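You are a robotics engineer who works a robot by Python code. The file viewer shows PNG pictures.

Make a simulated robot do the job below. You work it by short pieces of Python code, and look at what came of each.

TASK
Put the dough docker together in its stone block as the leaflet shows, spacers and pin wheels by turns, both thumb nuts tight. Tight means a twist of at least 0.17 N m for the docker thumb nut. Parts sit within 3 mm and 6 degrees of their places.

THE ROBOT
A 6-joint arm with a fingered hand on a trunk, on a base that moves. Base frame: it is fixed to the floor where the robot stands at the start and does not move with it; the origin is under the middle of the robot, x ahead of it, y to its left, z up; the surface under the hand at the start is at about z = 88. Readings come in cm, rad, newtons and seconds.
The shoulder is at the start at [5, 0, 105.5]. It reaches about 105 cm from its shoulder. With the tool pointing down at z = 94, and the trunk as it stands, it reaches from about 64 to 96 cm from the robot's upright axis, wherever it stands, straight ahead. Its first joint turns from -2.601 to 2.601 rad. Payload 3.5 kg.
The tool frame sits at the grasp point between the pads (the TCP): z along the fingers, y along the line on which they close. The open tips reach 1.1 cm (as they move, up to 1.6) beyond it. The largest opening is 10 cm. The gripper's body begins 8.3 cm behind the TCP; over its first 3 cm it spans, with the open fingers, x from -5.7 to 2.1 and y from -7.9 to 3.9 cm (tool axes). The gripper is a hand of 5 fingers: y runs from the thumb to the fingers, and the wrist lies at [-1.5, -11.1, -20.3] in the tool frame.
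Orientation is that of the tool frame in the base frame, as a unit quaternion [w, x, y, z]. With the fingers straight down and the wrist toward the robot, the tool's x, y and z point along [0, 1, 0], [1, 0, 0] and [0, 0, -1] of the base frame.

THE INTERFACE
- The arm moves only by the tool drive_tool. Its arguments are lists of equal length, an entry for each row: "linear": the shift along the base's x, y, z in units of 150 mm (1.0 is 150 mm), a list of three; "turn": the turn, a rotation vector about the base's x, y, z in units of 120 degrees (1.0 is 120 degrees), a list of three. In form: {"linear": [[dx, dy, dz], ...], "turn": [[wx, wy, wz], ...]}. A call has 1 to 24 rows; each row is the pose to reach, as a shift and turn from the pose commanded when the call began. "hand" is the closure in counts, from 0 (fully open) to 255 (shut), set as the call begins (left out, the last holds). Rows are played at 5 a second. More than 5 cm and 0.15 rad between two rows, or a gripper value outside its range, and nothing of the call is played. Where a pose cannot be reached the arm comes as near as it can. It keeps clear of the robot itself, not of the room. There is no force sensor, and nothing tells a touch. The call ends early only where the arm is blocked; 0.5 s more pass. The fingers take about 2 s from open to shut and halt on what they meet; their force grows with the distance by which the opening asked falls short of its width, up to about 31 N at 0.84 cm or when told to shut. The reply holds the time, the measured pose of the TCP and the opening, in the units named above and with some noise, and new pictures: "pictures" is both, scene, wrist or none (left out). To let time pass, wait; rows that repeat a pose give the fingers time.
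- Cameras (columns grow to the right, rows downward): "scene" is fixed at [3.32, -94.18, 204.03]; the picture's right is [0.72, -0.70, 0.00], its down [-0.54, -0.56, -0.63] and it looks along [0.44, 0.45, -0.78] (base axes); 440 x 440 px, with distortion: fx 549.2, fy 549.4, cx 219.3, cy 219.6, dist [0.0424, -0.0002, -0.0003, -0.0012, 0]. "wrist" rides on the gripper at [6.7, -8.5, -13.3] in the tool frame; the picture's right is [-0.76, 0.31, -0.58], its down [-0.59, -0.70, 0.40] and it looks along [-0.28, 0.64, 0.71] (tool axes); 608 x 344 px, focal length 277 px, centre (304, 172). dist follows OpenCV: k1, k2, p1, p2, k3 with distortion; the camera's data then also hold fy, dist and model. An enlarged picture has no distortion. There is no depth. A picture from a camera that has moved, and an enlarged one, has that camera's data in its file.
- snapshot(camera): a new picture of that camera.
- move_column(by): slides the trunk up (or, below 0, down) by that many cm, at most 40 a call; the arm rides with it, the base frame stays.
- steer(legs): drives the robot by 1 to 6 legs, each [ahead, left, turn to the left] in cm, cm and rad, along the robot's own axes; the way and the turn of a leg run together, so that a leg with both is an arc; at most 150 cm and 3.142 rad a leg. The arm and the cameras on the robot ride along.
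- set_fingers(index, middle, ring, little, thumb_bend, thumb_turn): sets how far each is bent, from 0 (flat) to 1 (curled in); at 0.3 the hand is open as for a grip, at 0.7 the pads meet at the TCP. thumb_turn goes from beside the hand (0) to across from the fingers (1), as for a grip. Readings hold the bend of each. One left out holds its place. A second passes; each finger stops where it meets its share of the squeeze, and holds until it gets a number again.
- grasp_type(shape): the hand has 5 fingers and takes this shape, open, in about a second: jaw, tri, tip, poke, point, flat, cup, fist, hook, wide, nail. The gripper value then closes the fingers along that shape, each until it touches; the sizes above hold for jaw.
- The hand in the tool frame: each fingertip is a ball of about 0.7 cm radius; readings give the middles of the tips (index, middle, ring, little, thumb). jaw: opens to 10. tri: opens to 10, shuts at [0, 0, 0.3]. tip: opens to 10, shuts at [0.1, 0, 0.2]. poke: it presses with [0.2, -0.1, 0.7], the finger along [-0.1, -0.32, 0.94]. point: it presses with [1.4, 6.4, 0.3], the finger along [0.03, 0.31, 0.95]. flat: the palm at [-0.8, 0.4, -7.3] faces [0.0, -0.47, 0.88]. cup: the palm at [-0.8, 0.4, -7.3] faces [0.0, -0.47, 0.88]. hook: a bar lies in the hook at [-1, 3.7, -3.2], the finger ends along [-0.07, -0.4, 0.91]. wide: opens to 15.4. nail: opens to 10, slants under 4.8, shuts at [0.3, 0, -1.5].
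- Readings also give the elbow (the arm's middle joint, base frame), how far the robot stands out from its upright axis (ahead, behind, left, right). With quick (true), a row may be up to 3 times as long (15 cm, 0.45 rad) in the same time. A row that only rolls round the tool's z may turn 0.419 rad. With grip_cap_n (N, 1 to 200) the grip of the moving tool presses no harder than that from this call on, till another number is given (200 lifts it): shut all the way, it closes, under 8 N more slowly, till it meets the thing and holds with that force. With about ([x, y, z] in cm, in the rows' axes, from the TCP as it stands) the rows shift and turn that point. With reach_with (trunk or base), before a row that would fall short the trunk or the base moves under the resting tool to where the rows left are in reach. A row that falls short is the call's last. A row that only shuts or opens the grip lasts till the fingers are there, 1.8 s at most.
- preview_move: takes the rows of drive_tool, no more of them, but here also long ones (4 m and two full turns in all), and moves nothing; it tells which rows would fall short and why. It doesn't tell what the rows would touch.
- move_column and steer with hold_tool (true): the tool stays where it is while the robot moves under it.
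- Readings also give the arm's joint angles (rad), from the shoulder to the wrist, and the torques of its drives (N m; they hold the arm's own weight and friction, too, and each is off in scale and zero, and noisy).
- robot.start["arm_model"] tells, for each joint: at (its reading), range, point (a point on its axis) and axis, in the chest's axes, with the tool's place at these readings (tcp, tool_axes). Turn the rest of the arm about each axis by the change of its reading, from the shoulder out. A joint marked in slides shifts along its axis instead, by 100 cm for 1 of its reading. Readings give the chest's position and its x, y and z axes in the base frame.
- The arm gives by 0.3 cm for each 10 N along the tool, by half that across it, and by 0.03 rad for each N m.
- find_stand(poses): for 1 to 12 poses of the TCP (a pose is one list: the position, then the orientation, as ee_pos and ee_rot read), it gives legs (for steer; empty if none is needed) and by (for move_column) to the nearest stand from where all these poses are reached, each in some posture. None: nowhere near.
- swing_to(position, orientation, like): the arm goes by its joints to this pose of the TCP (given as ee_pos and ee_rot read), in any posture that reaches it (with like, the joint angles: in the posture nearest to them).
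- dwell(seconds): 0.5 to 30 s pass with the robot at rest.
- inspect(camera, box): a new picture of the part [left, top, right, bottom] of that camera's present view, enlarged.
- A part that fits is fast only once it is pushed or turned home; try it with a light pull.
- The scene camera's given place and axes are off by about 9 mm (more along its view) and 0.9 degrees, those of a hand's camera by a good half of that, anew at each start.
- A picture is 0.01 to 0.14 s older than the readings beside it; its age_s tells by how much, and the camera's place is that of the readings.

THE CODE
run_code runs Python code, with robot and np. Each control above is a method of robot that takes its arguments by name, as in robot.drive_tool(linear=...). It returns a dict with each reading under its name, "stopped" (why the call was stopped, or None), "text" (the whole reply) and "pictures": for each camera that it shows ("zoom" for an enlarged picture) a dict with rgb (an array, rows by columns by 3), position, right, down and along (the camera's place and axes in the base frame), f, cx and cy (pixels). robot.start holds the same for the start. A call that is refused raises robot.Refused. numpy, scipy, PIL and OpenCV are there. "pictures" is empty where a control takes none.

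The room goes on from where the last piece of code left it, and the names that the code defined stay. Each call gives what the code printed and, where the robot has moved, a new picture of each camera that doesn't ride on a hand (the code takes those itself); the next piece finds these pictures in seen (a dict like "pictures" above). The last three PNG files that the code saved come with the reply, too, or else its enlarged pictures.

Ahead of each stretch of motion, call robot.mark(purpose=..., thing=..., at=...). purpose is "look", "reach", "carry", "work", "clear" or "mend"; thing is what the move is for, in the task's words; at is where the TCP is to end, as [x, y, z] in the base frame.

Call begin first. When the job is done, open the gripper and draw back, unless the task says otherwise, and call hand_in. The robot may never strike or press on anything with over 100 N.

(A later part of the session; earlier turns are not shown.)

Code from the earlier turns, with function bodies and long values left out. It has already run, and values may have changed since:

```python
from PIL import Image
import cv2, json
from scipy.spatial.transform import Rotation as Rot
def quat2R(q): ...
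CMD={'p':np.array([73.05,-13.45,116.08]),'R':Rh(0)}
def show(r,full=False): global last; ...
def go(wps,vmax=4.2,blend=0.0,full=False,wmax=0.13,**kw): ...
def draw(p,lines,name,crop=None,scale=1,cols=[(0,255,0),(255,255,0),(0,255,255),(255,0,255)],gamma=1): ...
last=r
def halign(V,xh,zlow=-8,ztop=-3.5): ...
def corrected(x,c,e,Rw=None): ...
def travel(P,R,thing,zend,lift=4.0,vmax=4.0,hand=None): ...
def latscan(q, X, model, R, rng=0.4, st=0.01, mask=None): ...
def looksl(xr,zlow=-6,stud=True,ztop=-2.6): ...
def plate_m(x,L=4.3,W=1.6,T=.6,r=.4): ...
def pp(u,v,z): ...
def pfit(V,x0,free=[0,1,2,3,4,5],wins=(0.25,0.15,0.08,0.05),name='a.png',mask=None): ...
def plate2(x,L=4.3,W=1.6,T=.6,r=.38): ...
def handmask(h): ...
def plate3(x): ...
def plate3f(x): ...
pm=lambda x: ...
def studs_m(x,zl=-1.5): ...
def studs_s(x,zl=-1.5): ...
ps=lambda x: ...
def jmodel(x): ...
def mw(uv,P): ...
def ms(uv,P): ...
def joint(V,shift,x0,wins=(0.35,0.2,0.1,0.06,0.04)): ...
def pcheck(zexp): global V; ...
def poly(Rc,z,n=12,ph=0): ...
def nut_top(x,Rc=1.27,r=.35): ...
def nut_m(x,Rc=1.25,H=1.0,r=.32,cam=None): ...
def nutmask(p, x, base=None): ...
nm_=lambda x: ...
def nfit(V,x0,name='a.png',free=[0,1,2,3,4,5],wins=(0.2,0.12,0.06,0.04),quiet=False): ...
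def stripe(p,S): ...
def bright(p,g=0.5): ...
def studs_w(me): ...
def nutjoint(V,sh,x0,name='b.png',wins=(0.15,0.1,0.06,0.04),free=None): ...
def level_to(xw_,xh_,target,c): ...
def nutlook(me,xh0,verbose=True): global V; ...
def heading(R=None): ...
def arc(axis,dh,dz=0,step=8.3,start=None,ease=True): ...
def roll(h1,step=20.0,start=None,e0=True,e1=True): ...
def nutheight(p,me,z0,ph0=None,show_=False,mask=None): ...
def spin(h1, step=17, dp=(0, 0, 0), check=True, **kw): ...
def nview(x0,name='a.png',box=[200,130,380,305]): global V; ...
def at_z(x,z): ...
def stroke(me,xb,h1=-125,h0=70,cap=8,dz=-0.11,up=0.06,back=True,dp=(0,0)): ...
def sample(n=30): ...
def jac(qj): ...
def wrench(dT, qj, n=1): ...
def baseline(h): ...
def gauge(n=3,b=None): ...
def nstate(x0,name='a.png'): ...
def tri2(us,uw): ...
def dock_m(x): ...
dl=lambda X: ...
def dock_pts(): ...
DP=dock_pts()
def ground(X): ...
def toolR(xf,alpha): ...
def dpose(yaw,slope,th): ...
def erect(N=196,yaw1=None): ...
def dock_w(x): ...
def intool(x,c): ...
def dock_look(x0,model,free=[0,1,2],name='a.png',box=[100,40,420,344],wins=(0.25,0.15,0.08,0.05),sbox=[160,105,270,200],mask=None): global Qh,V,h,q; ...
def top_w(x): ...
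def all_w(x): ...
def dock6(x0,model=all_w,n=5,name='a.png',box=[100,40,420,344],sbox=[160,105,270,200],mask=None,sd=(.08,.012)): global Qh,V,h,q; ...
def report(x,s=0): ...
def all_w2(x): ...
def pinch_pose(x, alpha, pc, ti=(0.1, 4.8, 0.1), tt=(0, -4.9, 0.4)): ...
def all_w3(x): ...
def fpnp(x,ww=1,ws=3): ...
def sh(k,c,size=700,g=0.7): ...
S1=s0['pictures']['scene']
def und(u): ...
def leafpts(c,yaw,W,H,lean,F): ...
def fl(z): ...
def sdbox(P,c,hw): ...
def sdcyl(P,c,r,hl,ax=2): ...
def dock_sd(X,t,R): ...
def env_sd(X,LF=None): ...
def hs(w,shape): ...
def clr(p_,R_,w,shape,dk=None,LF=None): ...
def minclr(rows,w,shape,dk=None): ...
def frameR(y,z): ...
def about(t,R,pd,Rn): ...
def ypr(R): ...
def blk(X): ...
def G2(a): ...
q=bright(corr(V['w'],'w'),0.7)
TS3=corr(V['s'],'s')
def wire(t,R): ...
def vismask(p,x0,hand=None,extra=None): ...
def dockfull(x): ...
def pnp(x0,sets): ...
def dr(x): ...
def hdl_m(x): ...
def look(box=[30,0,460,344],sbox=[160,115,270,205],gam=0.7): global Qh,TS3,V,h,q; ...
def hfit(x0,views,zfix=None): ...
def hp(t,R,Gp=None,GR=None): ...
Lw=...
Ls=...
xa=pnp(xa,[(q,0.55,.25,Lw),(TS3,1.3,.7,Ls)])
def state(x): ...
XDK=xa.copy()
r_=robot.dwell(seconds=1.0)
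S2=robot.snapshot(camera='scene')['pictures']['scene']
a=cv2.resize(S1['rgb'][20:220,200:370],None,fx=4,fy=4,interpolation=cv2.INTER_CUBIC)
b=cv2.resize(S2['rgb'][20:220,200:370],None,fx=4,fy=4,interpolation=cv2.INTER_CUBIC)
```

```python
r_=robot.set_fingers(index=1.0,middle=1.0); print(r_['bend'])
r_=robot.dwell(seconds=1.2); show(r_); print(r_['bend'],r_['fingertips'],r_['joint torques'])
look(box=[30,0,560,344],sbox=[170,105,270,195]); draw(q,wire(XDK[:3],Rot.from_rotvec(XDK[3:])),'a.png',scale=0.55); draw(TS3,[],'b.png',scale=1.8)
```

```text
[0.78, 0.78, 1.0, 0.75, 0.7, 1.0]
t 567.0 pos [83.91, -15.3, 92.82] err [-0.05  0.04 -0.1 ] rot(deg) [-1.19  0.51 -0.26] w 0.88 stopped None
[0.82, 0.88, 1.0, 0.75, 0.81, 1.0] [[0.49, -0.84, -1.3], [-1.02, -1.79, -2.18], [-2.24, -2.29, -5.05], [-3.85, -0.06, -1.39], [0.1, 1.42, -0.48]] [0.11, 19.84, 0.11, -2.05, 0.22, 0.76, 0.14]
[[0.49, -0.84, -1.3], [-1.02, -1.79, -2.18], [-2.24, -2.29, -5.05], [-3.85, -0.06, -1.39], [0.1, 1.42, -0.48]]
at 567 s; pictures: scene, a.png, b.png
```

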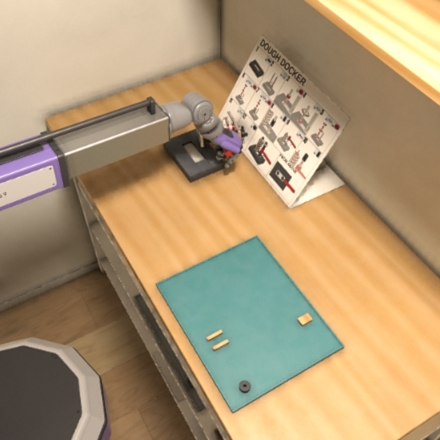

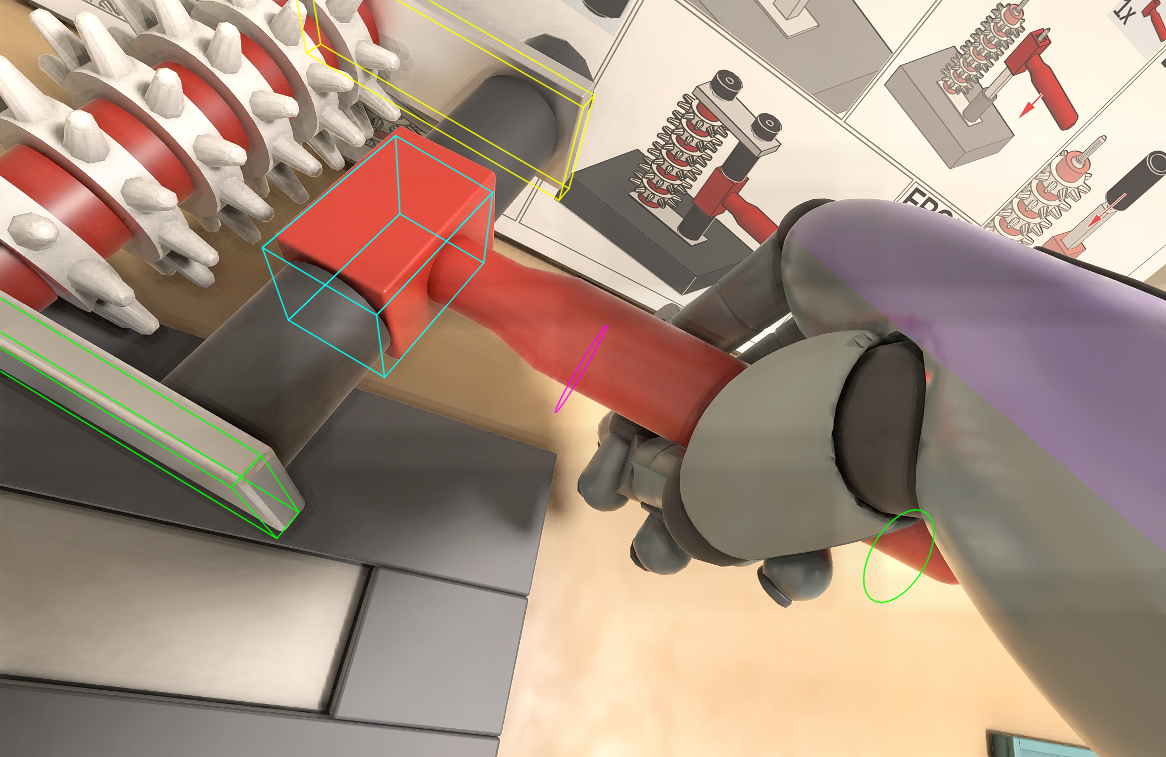

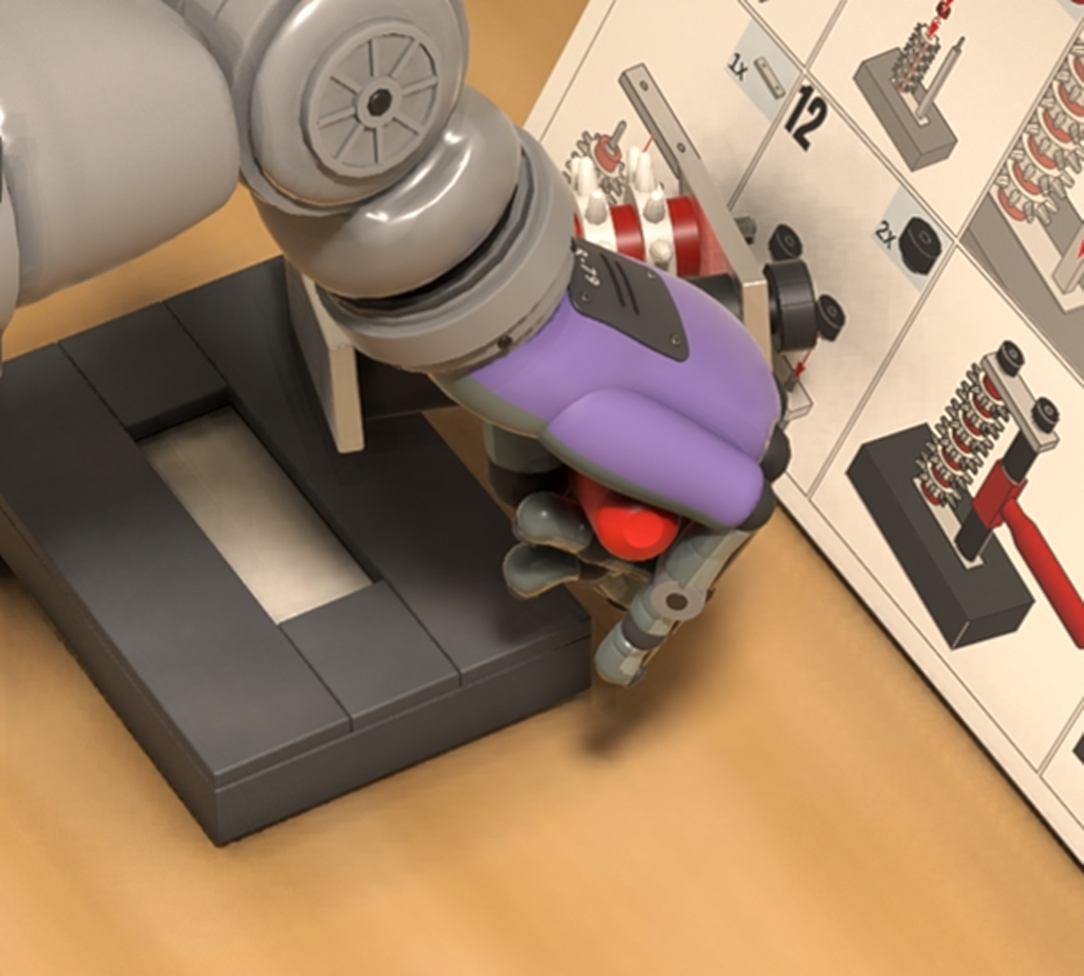

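```python
r_=robot.set_fingers(little=1.0,thumb_bend=1.0); print(r_['bend'])
r_=robot.dwell(seconds=1.2); show(r_); print(r_['bend'],r_['fingertips'],r_['joint torques'])
look(box=[30,0,560,344],sbox=[170,105,270,195]); draw(q,wire(XDK[:3],Rot.from_rotvec(XDK[3:])),'a.png',scale=0.55); draw(bright(TS3,0.7),[],'b.png',scale=1.8)
```

```text
[0.88, 0.91, 1.0, 0.8, 0.87, 1.0]
t 569.6 pos [83.94, -15.29, 92.81] err [-0.02  0.05 -0.11] rot(deg) [-1.2   0.51 -0.41] w 2.03 stopped None
[0.9, 0.96, 1.0, 0.88, 0.87, 1.0] [[0.53, -1.4, -2.76], [-1.12, -1.8, -3.79], [-2.28, -2.48, -5.25], [-3.12, -1.76, -3.25], [0.32, 2.08, -2.43]] [0.17, 20.25, -0.34, -3.87, 0.23, 0.37, -0.08]
[[0.53, -1.4, -2.76], [-1.12, -1.8, -3.79], [-2.28, -2.48, -5.25], [-3.12, -1.76, -3.25], [0.32, 2.08, -2.43]]
at 570 s; pictures: scene, a.png, b.png
```

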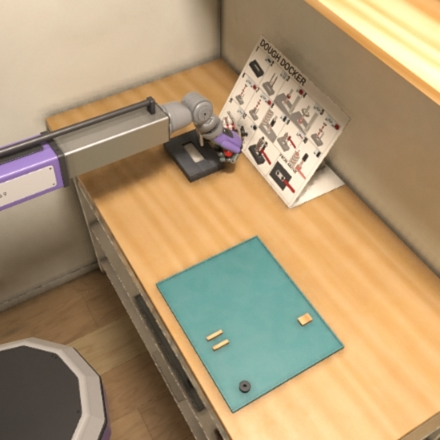

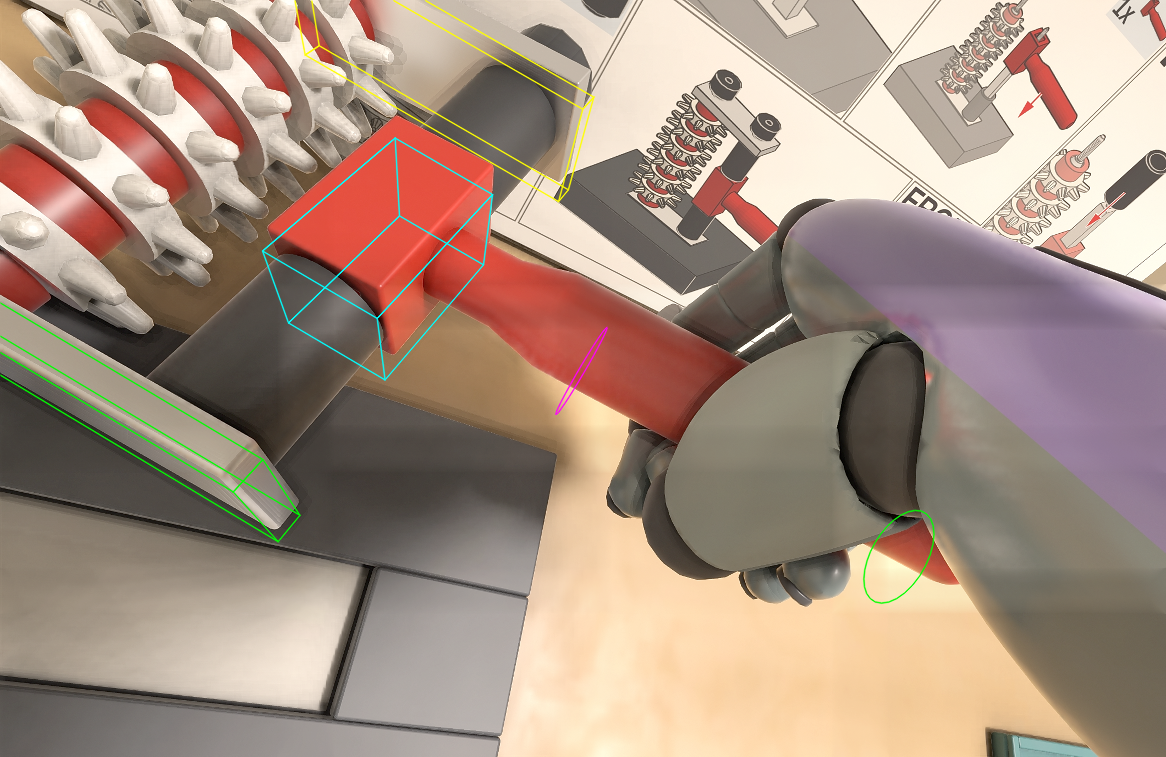

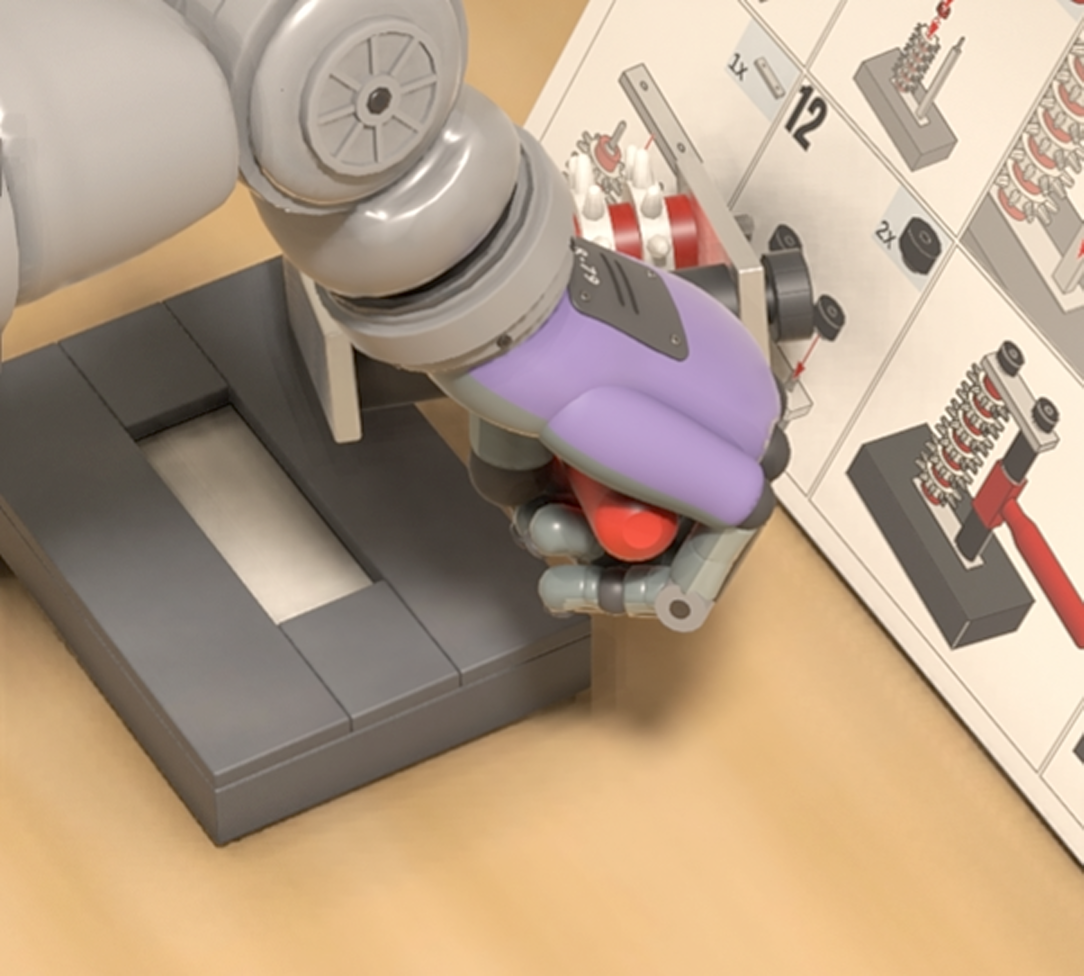

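```python
Lw=[((-4.3,1.6,0),(252,440)),((-4.3,1.6,-.6),(223,477)),((-4.3,-1.6,0),(298,502)),((-4.3,-1.6,-.6),(275,529)),((-4.3,1.6,11.3),(591,66)),((-4.3,1.6,10.7),(582,86)),
((-1.45,1.25,7.4),(395,117)),((-3.95,1.25,7.4),(492,163)),((-3.95,1.25,3.4),(377,285)),((-1.45,1.25,3.4),(268,230)),((-3.95,-1.25,3.4),(392,353))]
Ls=[((-4.3,1.6,-.6),(327,345)),((-4.3,1.6,0),(351,342)),((-4.3,-1.6,-.6),(336,442)),((-4.3,-1.6,0),(360,439)),((-4.3,1.6,10.7),(739,268)),((-4.3,1.6,11.3),(763,265))]
XDK=pnp(XDK,[(q,0.55,.25,Lw),(TS3,1.8,.7,Ls)]); dr(XDK); state(XDK); RDK=Rot.from_rotvec(XDK[3:])
cB=XDK[:3]+RDK.apply([4.3,-1.6,-.6]); cT=XDK[:3]+RDK.apply([4.3,-1.6,11.3]); print(cB,blk(cB),cT)
axh=RDK.apply([1,0,0])*[1,1,0]; axh/=np.linalg.norm(axh)
def turned(piv,rv,dp=(0,0,0),pose=None):
    p_,R_=pose or (CMD['p'],CMD['R']); Q=Rot.from_rotvec(np.array(rv,float)); return piv+Q.apply(p_-piv)+dp,Q*R_
tg=turned(cB,-axh*np.radians(9),[-0.25,0.15,0]); print(tg[0]-CMD['p'])
tA,RA=turned(cB,-axh*np.radians(9),[-0.25,0.15,0],(XDK[:3],RDK)); print(ypr(RA))
robot.mark(purpose='mend',thing='fallen docker: lift its top end off the leaflet',at=[float(v) for v in tg[0]])
go([tg],vmax=0.5,wmax=0.04)
look(box=[30,0,560,344],sbox=[170,105,270,195]); draw(q,wire(tA,RA),'a.png',scale=0.55); draw(bright(TS3,0.7),wire(tA,RA),'b.png',scale=1.8); print(last['bend'],last['joint torques'])
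```

```text
rms 1.67 max 4.5
[85.73 -4.18 94.1 ] yaw,slope,th [ 55.4 -19.6   1.9] handle [ 85.98 -12.97  96.81] top [ 94.85 -10.31  94.44]
table 2.56 at [ 3.5 -2.5  1.2]
block -0.23 at [ 2.4 -2.6  1.2]
leaf 0.41 at [ 4.3 -1.6 11.3]
handle in tool [array([ 3.67,  0.02, -3.8 ]), array([-1.94, -0.65, -5.83])] axes in tool [[0.93, 0.11, 0.34], [0.35, -0.17, -0.92], [-0.04, 0.98, -0.2]]
[87.27 -0.98 91.13] [ 5.75 -4.45  0.03] [97.14 -7.62 91.5 ]
[-0.53  0.35  0.83]
[ 52.25 -19.35  11.42]
t 571.2 pos [83.43, -15.04, 93.7] err [ 0.   -0.04 -0.05] rot(deg) [-1.43  0.63 -0.45] w 2.44 stopped None
[[0.62, -1.56, -3.67], [-0.98, -1.87, -4.42], [-2.44, -2.18, -5.04], [-3.37, -2.05, -5.2], [0.34, 2.24, -2.53]]
[0.95, 1.0, 1.0, 0.98, 0.88, 1.0] [0.19, 20.87, 0.09, -3.44, 0.38, 1.11, 0.19]
at 573 s; pictures: scene, a.png, b.png
```

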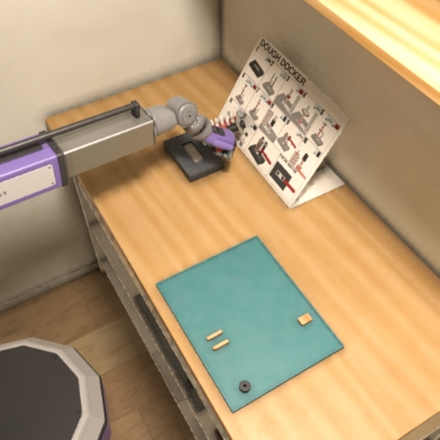

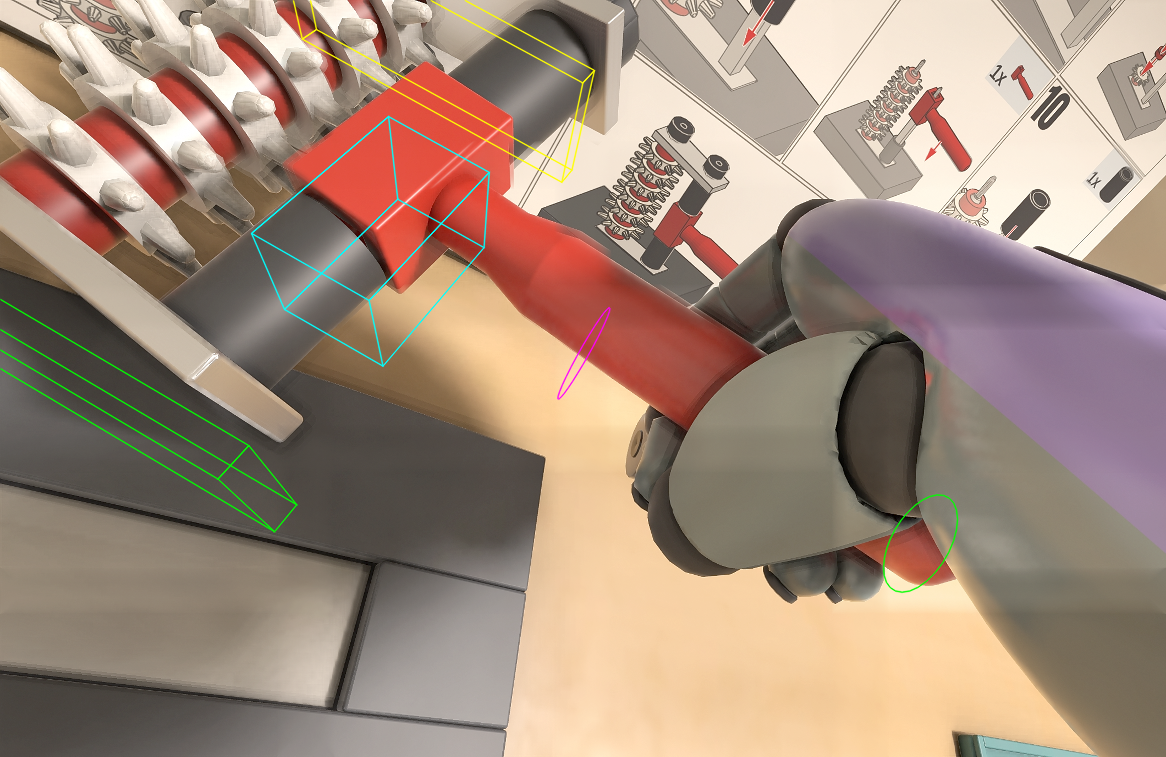

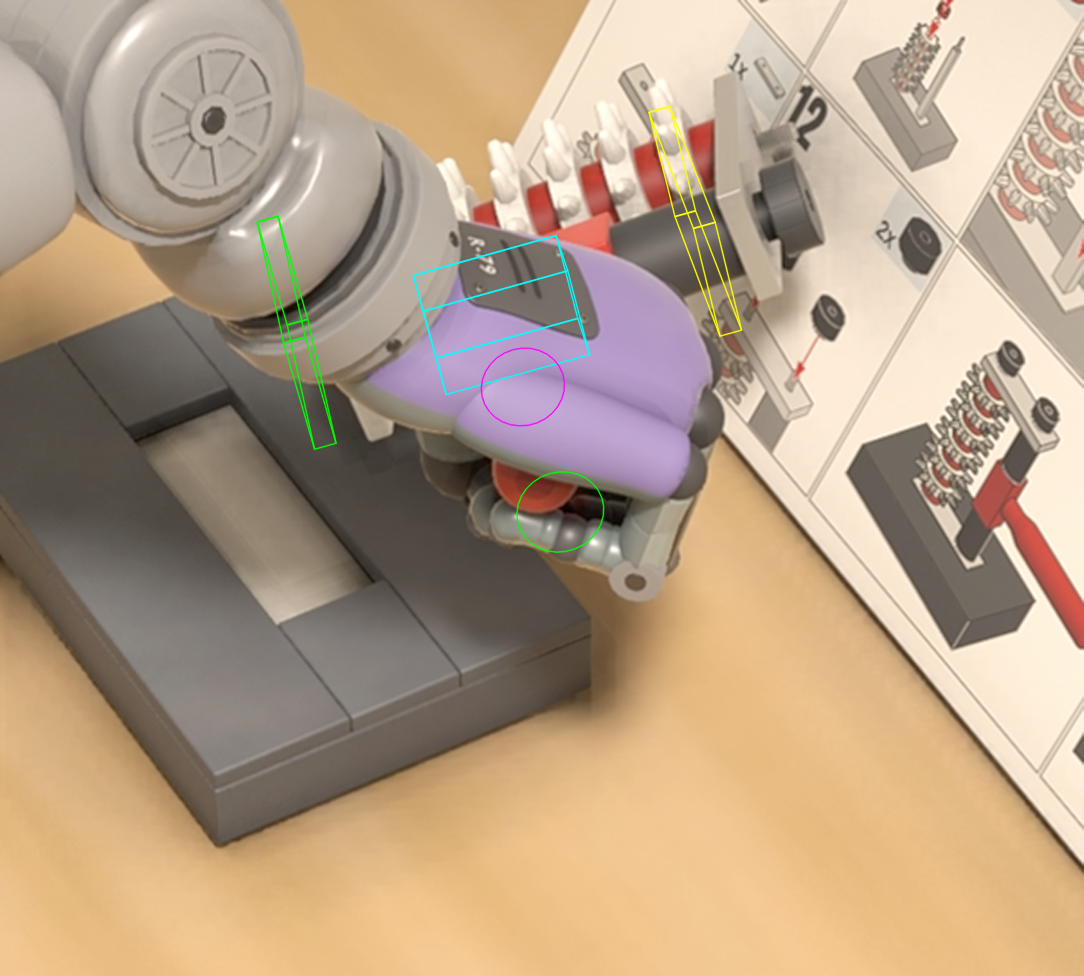

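```python
show(robot.dwell(seconds=0.6)); look(box=[0,0,500,344],sbox=[170,100,275,195]); print(last['bend'],last['joint torques'])
Lw=[((-4.3,1.6,0),(217+66,353)),((-4.3,1.6,-.6),(189+66,380)),((-4.3,-1.6,0),(304+66,420)),((-4.3,-1.6,-.6),(284+66,444)),((-4.3,-1.6,10.7),(606+66,135)),((-4.3,-1.6,11.3),(618+66,124)),((-4.3,1.6,10.7),(609+66,25)),
((-1.45,1.25,7.4),(424+66,62)),((-3.95,1.25,7.4),(513+66,118)),((-3.95,1.25,3.4),(375+66,231)),((-1.45,1.25,3.4),(284+66,165)),((-3.95,-1.25,3.4),(400+66,293)),((-3.95,-1.25,7.4),(512+66,188))]
xa=pnp(XDK,[(q,0.55,.25,Lw)]); dr(xa); state(xa); Ra=Rot.from_rotvec(xa[3:])
draw(q,wire(xa[:3],Ra),'a.png',scale=0.55); draw(bright(TS3,0.7),wire(xa[:3],Ra),'b.png',scale=1.7)
```

```text
t 573.2 pos [83.41, -15.03, 93.74] err [-0.02 -0.03 -0.01] rot(deg) [-1.22  0.49 -0.56] w 2.65 stopped None
[[0.56, -1.59, -4.01], [-0.98, -1.87, -4.42], [-2.39, -2.23, -5.04], [-3.2, -1.89, -5.43], [0.24, 2.21, -2.7]]
[0.97, 1.0, 1.0, 1.0, 0.89, 1.0] [-0.49, 19.29, -0.3, -3.29, 0.27, 0.67, -0.05]
rms 1.64 max 3.6
[87.65 -4.24 93.21] yaw,slope,th [ 39.4 -22.8  24.2] handle [ 85.89 -11.82  98.12] top [ 95.38 -10.87  97.36]
table 1.92 at [ 4.3 -1.6 -0.6]
block 1.66 at [ 0.9 -1.9  1.2]
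leaf 0.21 at [ 4.3 -1.6 11.3]
handle in tool [array([ 4.57,  0.67, -4.16]), array([-0.63, -1.19, -6.51])] axes in tool [[0.87, 0.31, 0.39], [0.48, -0.28, -0.83], [-0.15, 0.91, -0.39]]
at 573 s; pictures: scene, a.png, b.png
```

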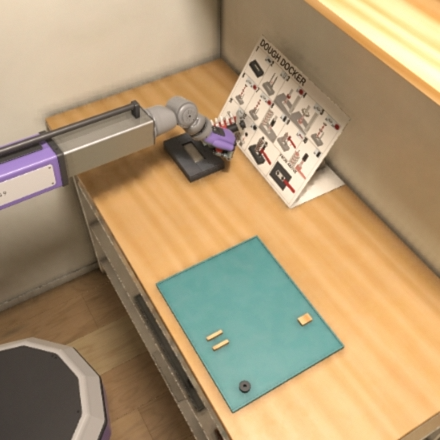

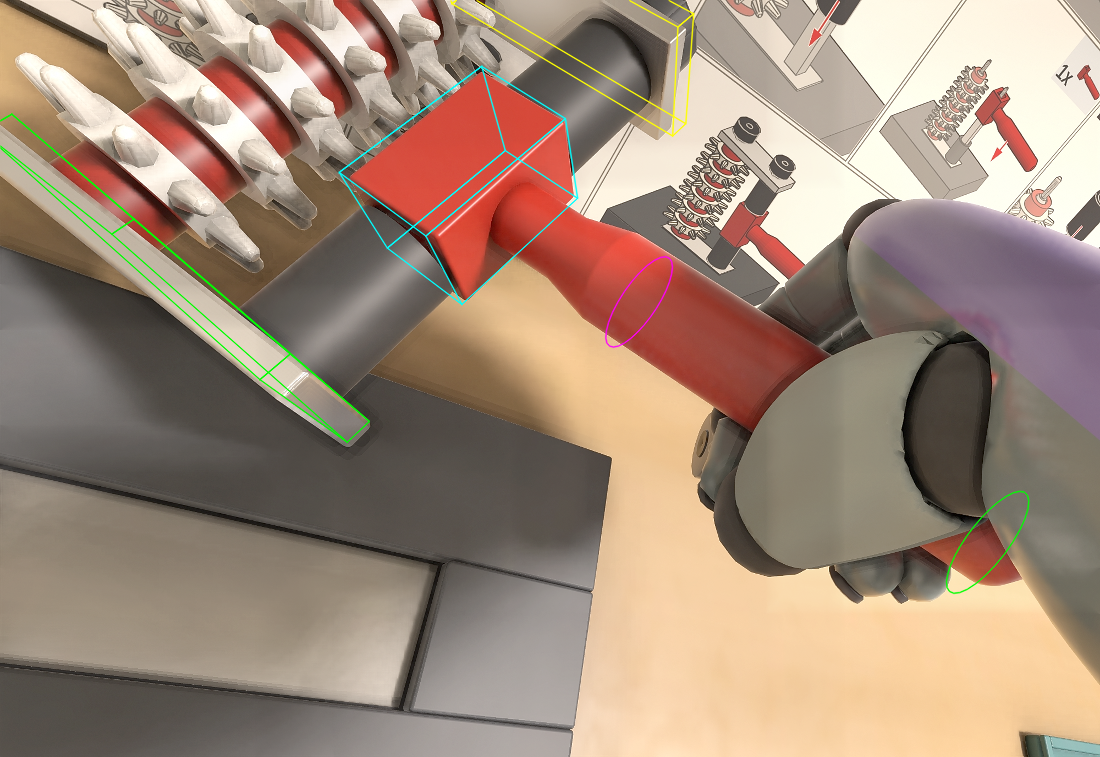

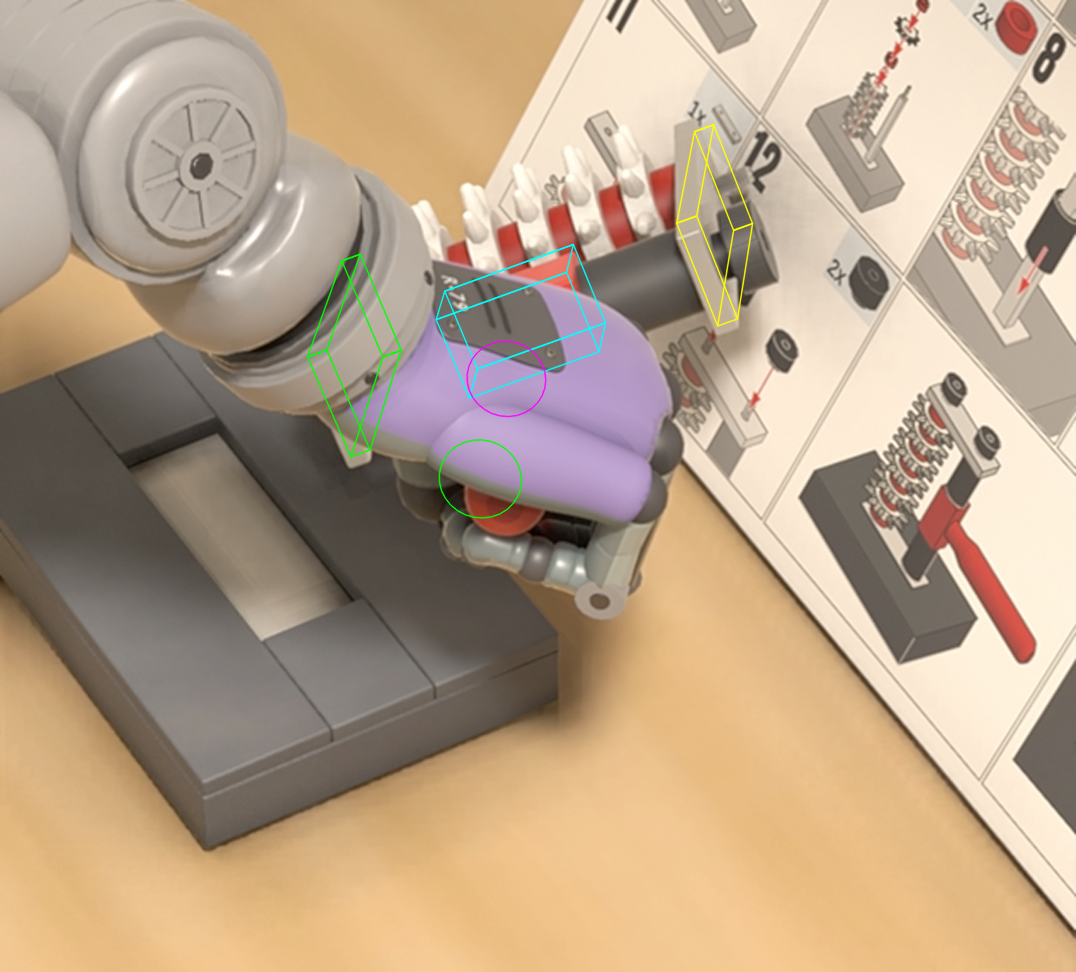

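```python
Ls=[((-4.3,-1.6,-.6),(349,467)),((-4.3,-1.6,0),(372,459)),((4.3,1.6,10.7),(674,127)),((4.3,1.6,11.3),(694,121)),((-4.3,1.6,10.7),(677,238)),((-4.3,1.6,11.3),(701,232)),((-4.3,-1.6,10.7),(718,334)),((-4.3,-1.6,11.3),(738,327)),((-16.6,0,5.3),(503,492))]
xb=pnp(xa,[(q,0.55,.25,Lw),(TS3,1.7,.7,Ls)]); dr(xb)
E=np.array([[x_,y_,z_] for x_ in np.arange(-4.3,4.31,0.43) for y_ in(-1.6,1.6) for z_ in(-.6,0,10.7,11.3)]); DP=np.vstack([DP,E])
state(xb); XDK=xb; RDK=Rot.from_rotvec(xb[3:])
draw(q,wire(xb[:3],RDK),'a.png',scale=0.55); draw(bright(TS3,0.7),wire(xb[:3],RDK),'b.png',scale=1.7)
```

```text
rms 2.75 max 6.7
[87.52 -4.18 93.39] yaw,slope,th [ 41.3 -21.9  22.5] handle [ 85.96 -11.96  98.06] top [ 95.41 -10.78  97.29]
table 2.15 at [ 4.3 -1.6 -0.6]
block 0.22 at [ 1.3 -1.6 -0.6]
leaf 0.26 at [ 4.3 -1.6 11.3]
handle in tool [array([ 4.5 ,  0.78, -4.11]), array([-0.8 , -0.91, -6.36])] axes in tool [[0.88, 0.28, 0.38], [0.45, -0.27, -0.85], [-0.14, 0.92, -0.37]]
at 573 s; pictures: a.png, b.png
```

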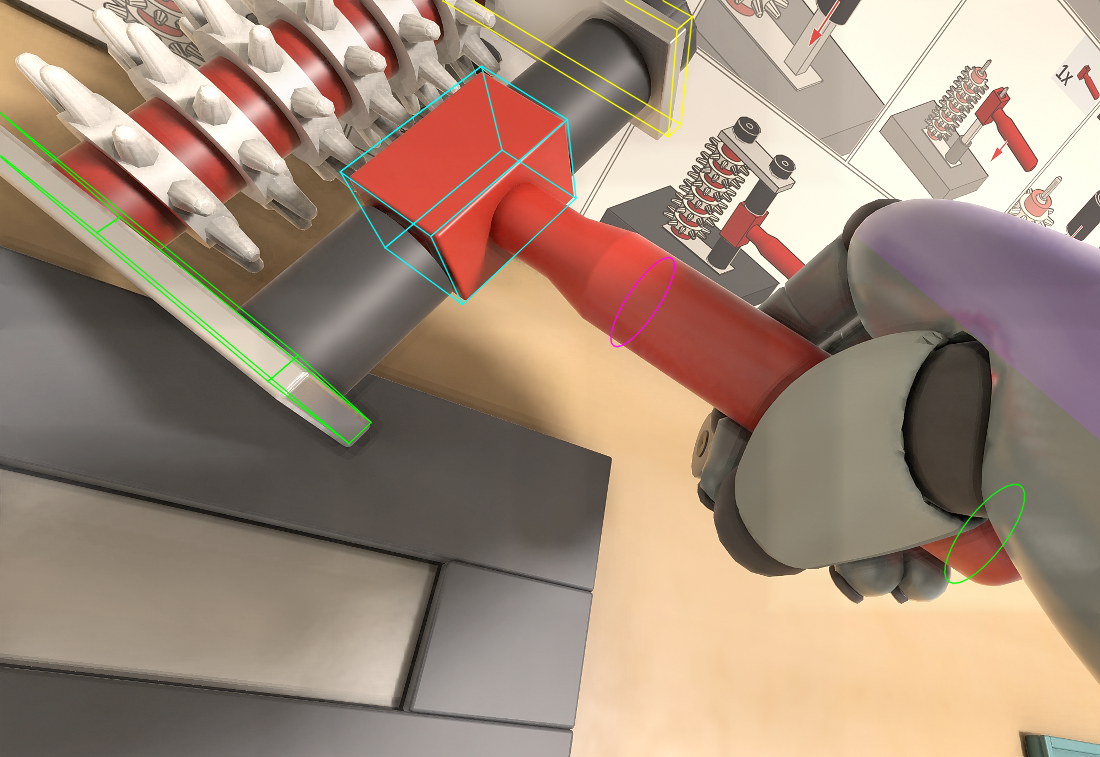

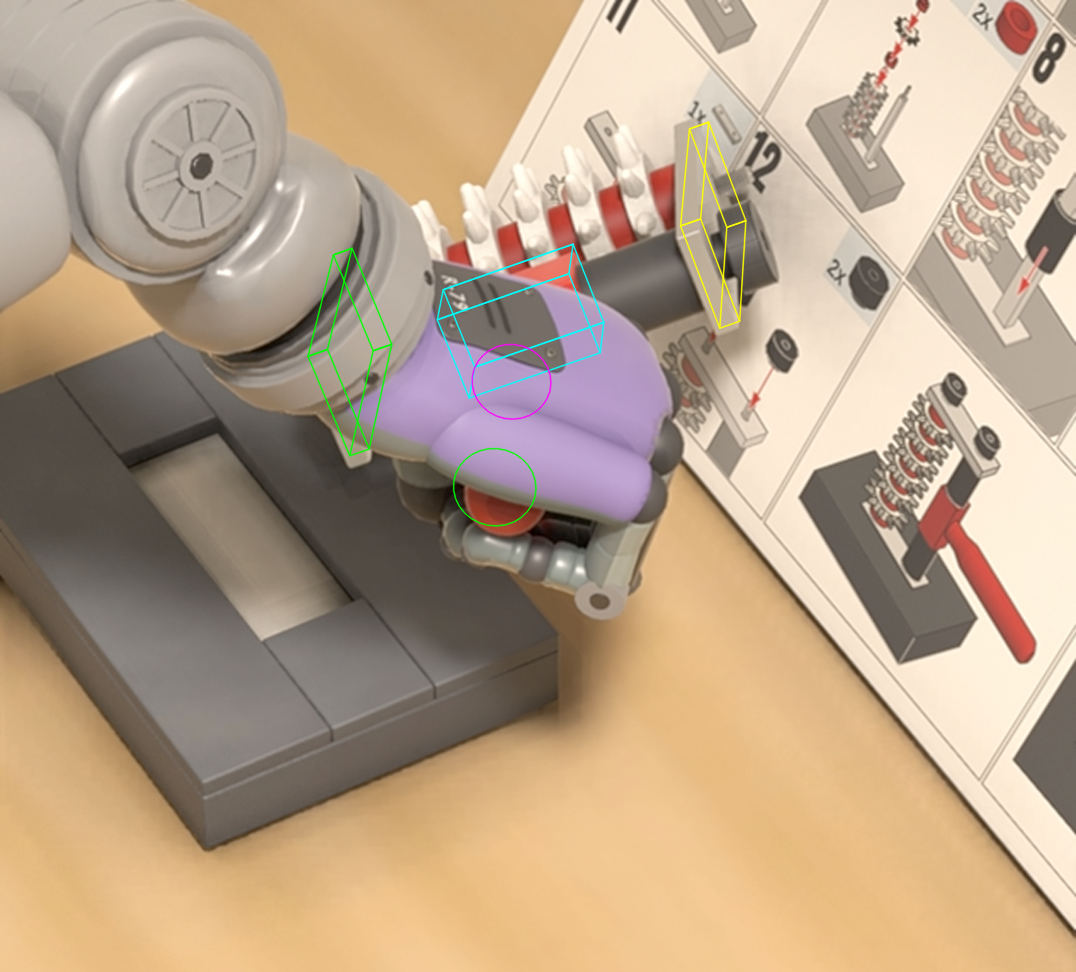

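```python
cg=XDK[:3]+RDK.apply([-13,0,5.3]); axh=RDK.apply([1,0,0])*[1,1,0]; axh/=np.linalg.norm(axh); side=np.cross(axh,[0,0,1.]); print(cg,side)
rv=side*np.radians(11); dp=np.array([-0.3,0.1,1.8])
tg=turned(cg,rv,dp); tA,RA=turned(cg,rv,dp,(XDK[:3],RDK)); print(tg[0],ypr(RA),{k:v.min().round(1) for k,v in env_sd(tA+RA.apply(DP)).items()},clr(*tg,0,'tri'))
robot.mark(purpose='mend',thing='fallen docker: lift it clear of block and leaflet',at=[float(v) for v in tg[0]])
go([tg],vmax=0.4,wmax=0.025)
look(box=[0,0,500,344],sbox=[170,100,275,195]); draw(q,wire(tA,RA),'a.png',scale=0.55); draw(bright(TS3,0.7),wire(tA,RA),'b.png',scale=1.7); print(last['bend'],last['joint torques'])
```

```text
[ 82.27 -15.33 100.11] [ 0.66 -0.75  0.  ]
[ 84.03 -14.11  95.87] [ 41.34 -10.86  22.47] {'table': np.float64(6.9), 'block': np.float64(4.4), 'leaf': np.float64(2.7)} {'table': 6.6, 'block': 3.5, 'leaf': 10.2}
t 575.3 pos [83.95, -14.13, 95.79] err [-0.08 -0.02 -0.08] rot(deg) [-1.07  0.59 -1.13] w 2.68 stopped None
[[0.56, -1.59, -4.01], [-0.98, -1.87, -4.42], [-2.39, -2.23, -5.04], [-3.27, -1.87, -5.49], [0.24, 2.21, -2.7]]
[0.97, 1.0, 1.0, 1.0, 0.88, 1.0] [-0.97, 18.79, -0.3, -3.98, 0.52, 0.69, -0.1]
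at 578 s; pictures: scene, a.png, b.png
```

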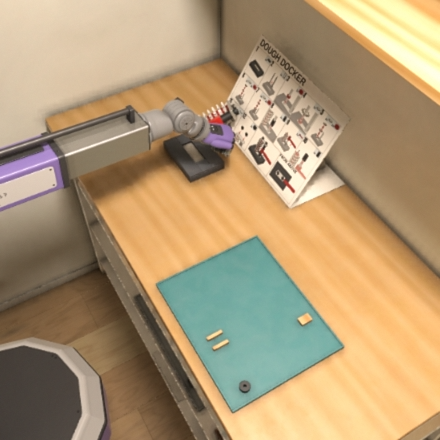

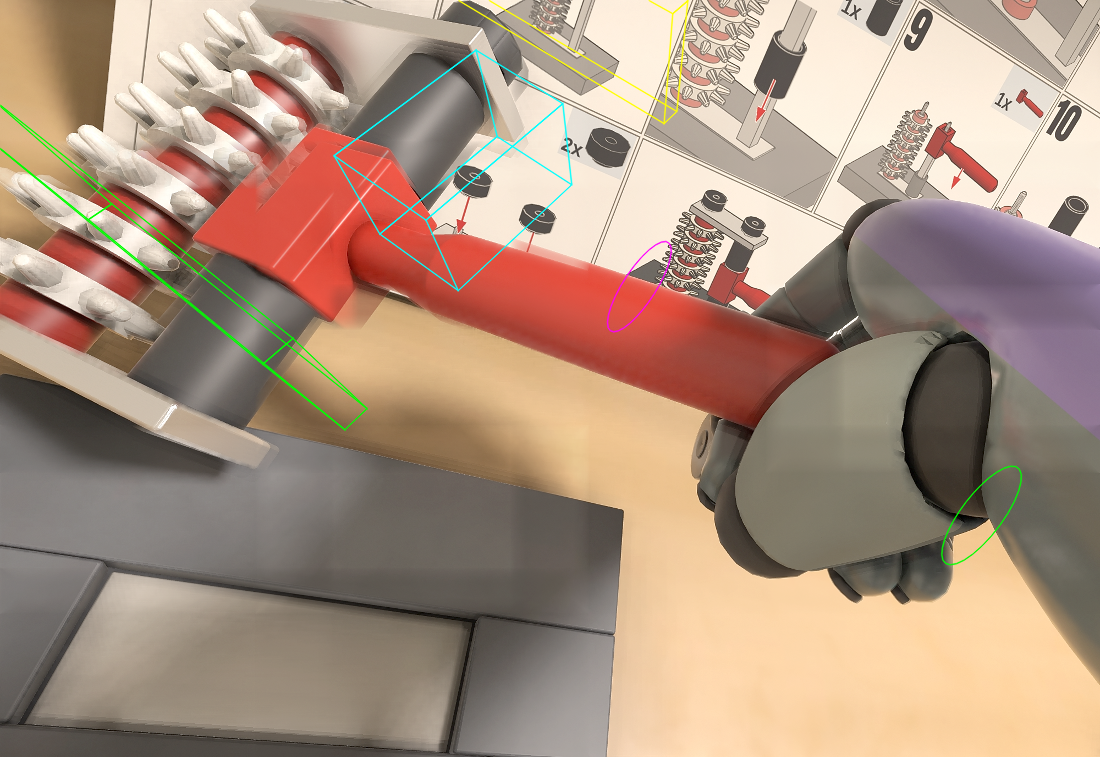

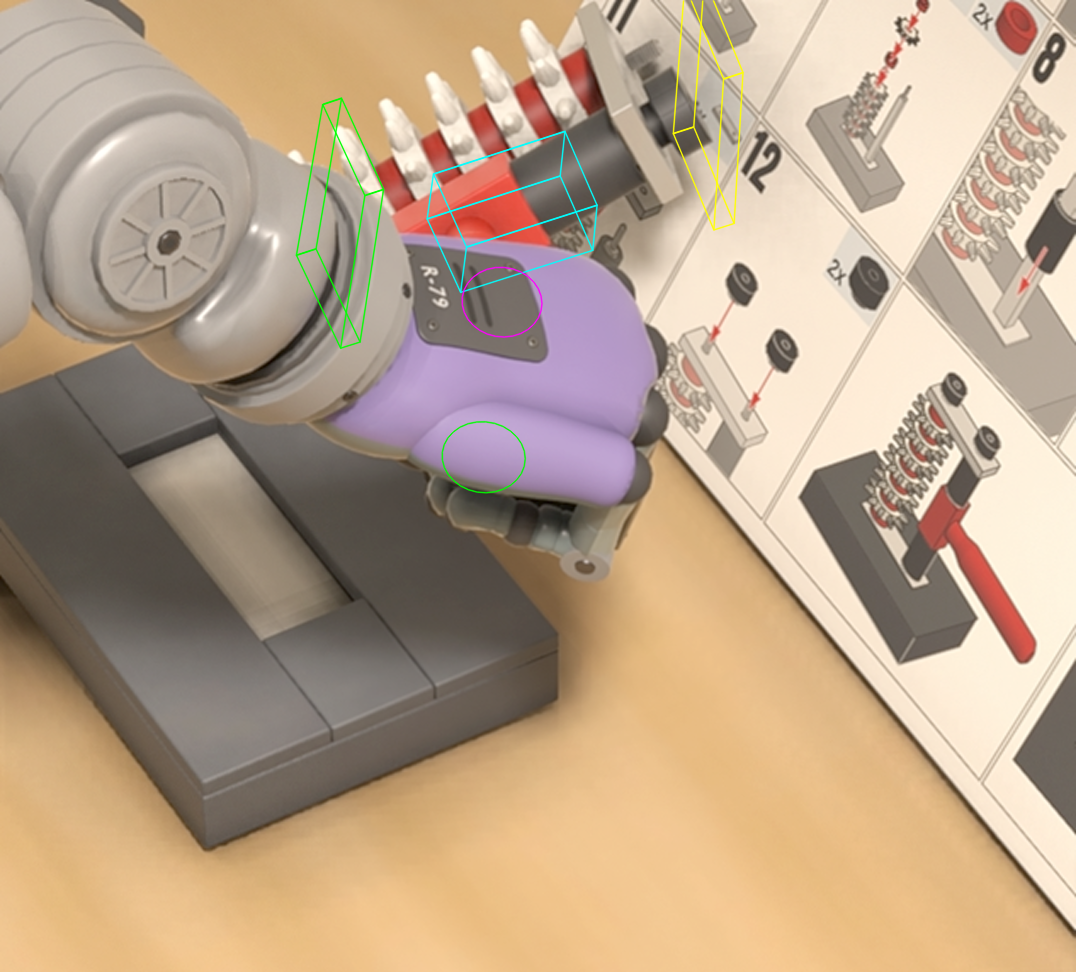

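```python
show(robot.dwell(seconds=0.5)); look(box=[0,0,500,344],sbox=[165,85,275,195]); print(last['bend'],last['joint torques'])
draw(q,[],'a.png',scale=0.55); draw(bright(TS3,0.7),[],'b.png',scale=1.5)
```

```text
t 578.2 pos [83.95, -14.08, 95.83] err [-0.08  0.03 -0.04] rot(deg) [-1.02  0.47 -0.98] w 2.64 stopped None
[[0.56, -1.59, -4.01], [-0.98, -1.87, -4.42], [-2.39, -2.23, -5.04], [-3.17, -1.87, -5.54], [0.24, 2.21, -2.7]]
[0.97, 1.0, 1.0, 1.0, 0.88, 1.0] [-0.43, 17.67, -0.15, -3.9, 0.35, 0.55, -0.15]
at 578 s; pictures: scene, a.png, b.png
```

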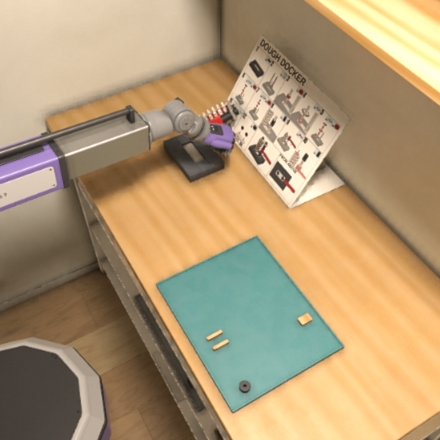

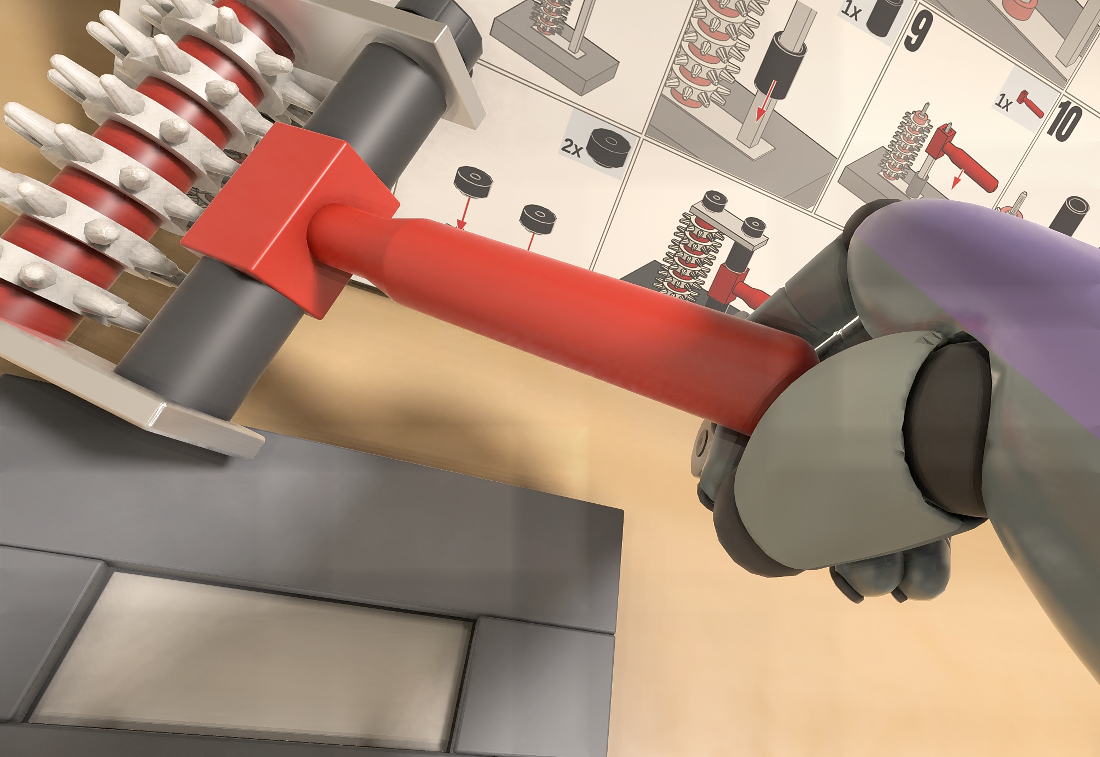

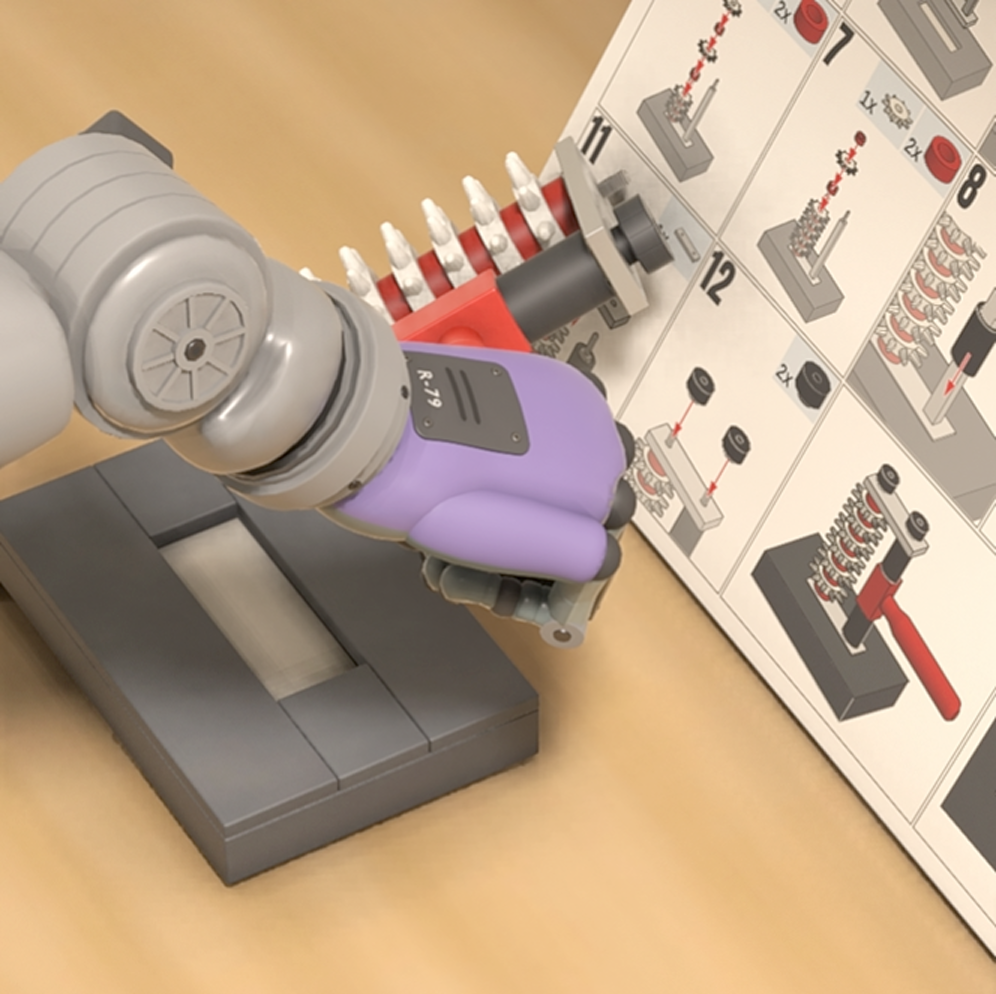

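```python
Lw=[((-4.3,1.6,0),(167,400)),((-4.3,1.6,-.6),(149,429)),((-4.3,-1.6,0),(265,437)),((-4.3,-1.6,-.6),(252,460)),((-4.3,1.6,10.7),(433,43)),((-4.3,1.6,11.3),(446,27)),((-4.3,-1.6,10.7),(476,130)),((-4.3,-1.6,11.3),(486,116)),
((-1.45,1.25,7.3),(276,122)),((-3.95,1.25,7.3),(346,141)),((-3.95,1.25,3.4),(251,276)),((-1.45,1.25,3.4),(180,243)),((-3.95,-1.25,3.4),(321,319)),((-3.95,-1.25,7.3),(400,201))]
Ls=[((4.3,1.6,10.7),(554,146)),((4.3,1.6,11.3),(570,137)),((-4.3,1.6,10.7),(585,240)),((-4.3,1.6,11.3),(604,231)),((-4.3,-1.6,10.7),(630,315)),((-4.3,-1.6,11.3),(648,306))]
xb=pnp(XDK,[(q,0.55,.25,Lw),(TS3,1.5,.7,Ls)]); dr(xb); state(xb); XDK=xb; RDK=Rot.from_rotvec(xb[3:])
Rm=quat2R(last['ee_rot']); print('end in tool',Rm.inv().apply(xb[:3]+RDK.apply([-16.6,0,5.3])-last['ee_pos']))
for P in[(4.3,-1.6,-.6),(-4.3,-1.6,-.6),(4.3,-1.6,11.3),(-1.2,0,5.6),(-16.6,0,5.3)]:
    X=xb[:3]+RDK.apply(P); print(P,X.round(1),blk(X).round(1))
draw(q,wire(xb[:3],RDK),'a.png',scale=0.55); draw(bright(TS3,0.7),wire(xb[:3],RDK),'b.png',scale=1.5)
```

```text
rms 1.52 max 4.4
[88.81 -0.67 92.65] yaw,slope,th [ 51.2 -18.6  27.6] handle [88.37 -8.57 97.36] top [97.43 -5.51 97.48]
table 1.62 at [ 4.3 -1.6 -0.6]
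block -0.02 at [ 0.  -1.6 -0.6]
leaf 0.3 at [ 4.3 -1.6 11.3]
handle in tool [array([7.7 , 1.08, 0.14]), array([ 2.53,  0.47, -2.85])] axes in tool [[0.86, 0.1, 0.5], [0.5, -0.39, -0.78], [0.11, 0.92, -0.38]]
end in tool [-0.56  0.1  -4.65]
(4.3, -1.6, -0.6) [91.2  2.  89.7] [ 9.6 -7.5 -1.4]
(-4.3, -1.6, -0.6) [86.1 -4.4 92.4] [ 2.1 -4.2  1.3]
(4.3, -1.6, 11.3) [100.5  -3.3  94.9] [  6.9 -17.8   3.8]
(-1.2, 0, 5.6) [92.5 -4.  95.5] [  4.2 -10.3   4.4]
(-16.6, 0, 5.3) [ 83.1 -15.3 100.3] [-9.1 -4.1  9.2]
at 578 s; pictures: a.png, b.png
```

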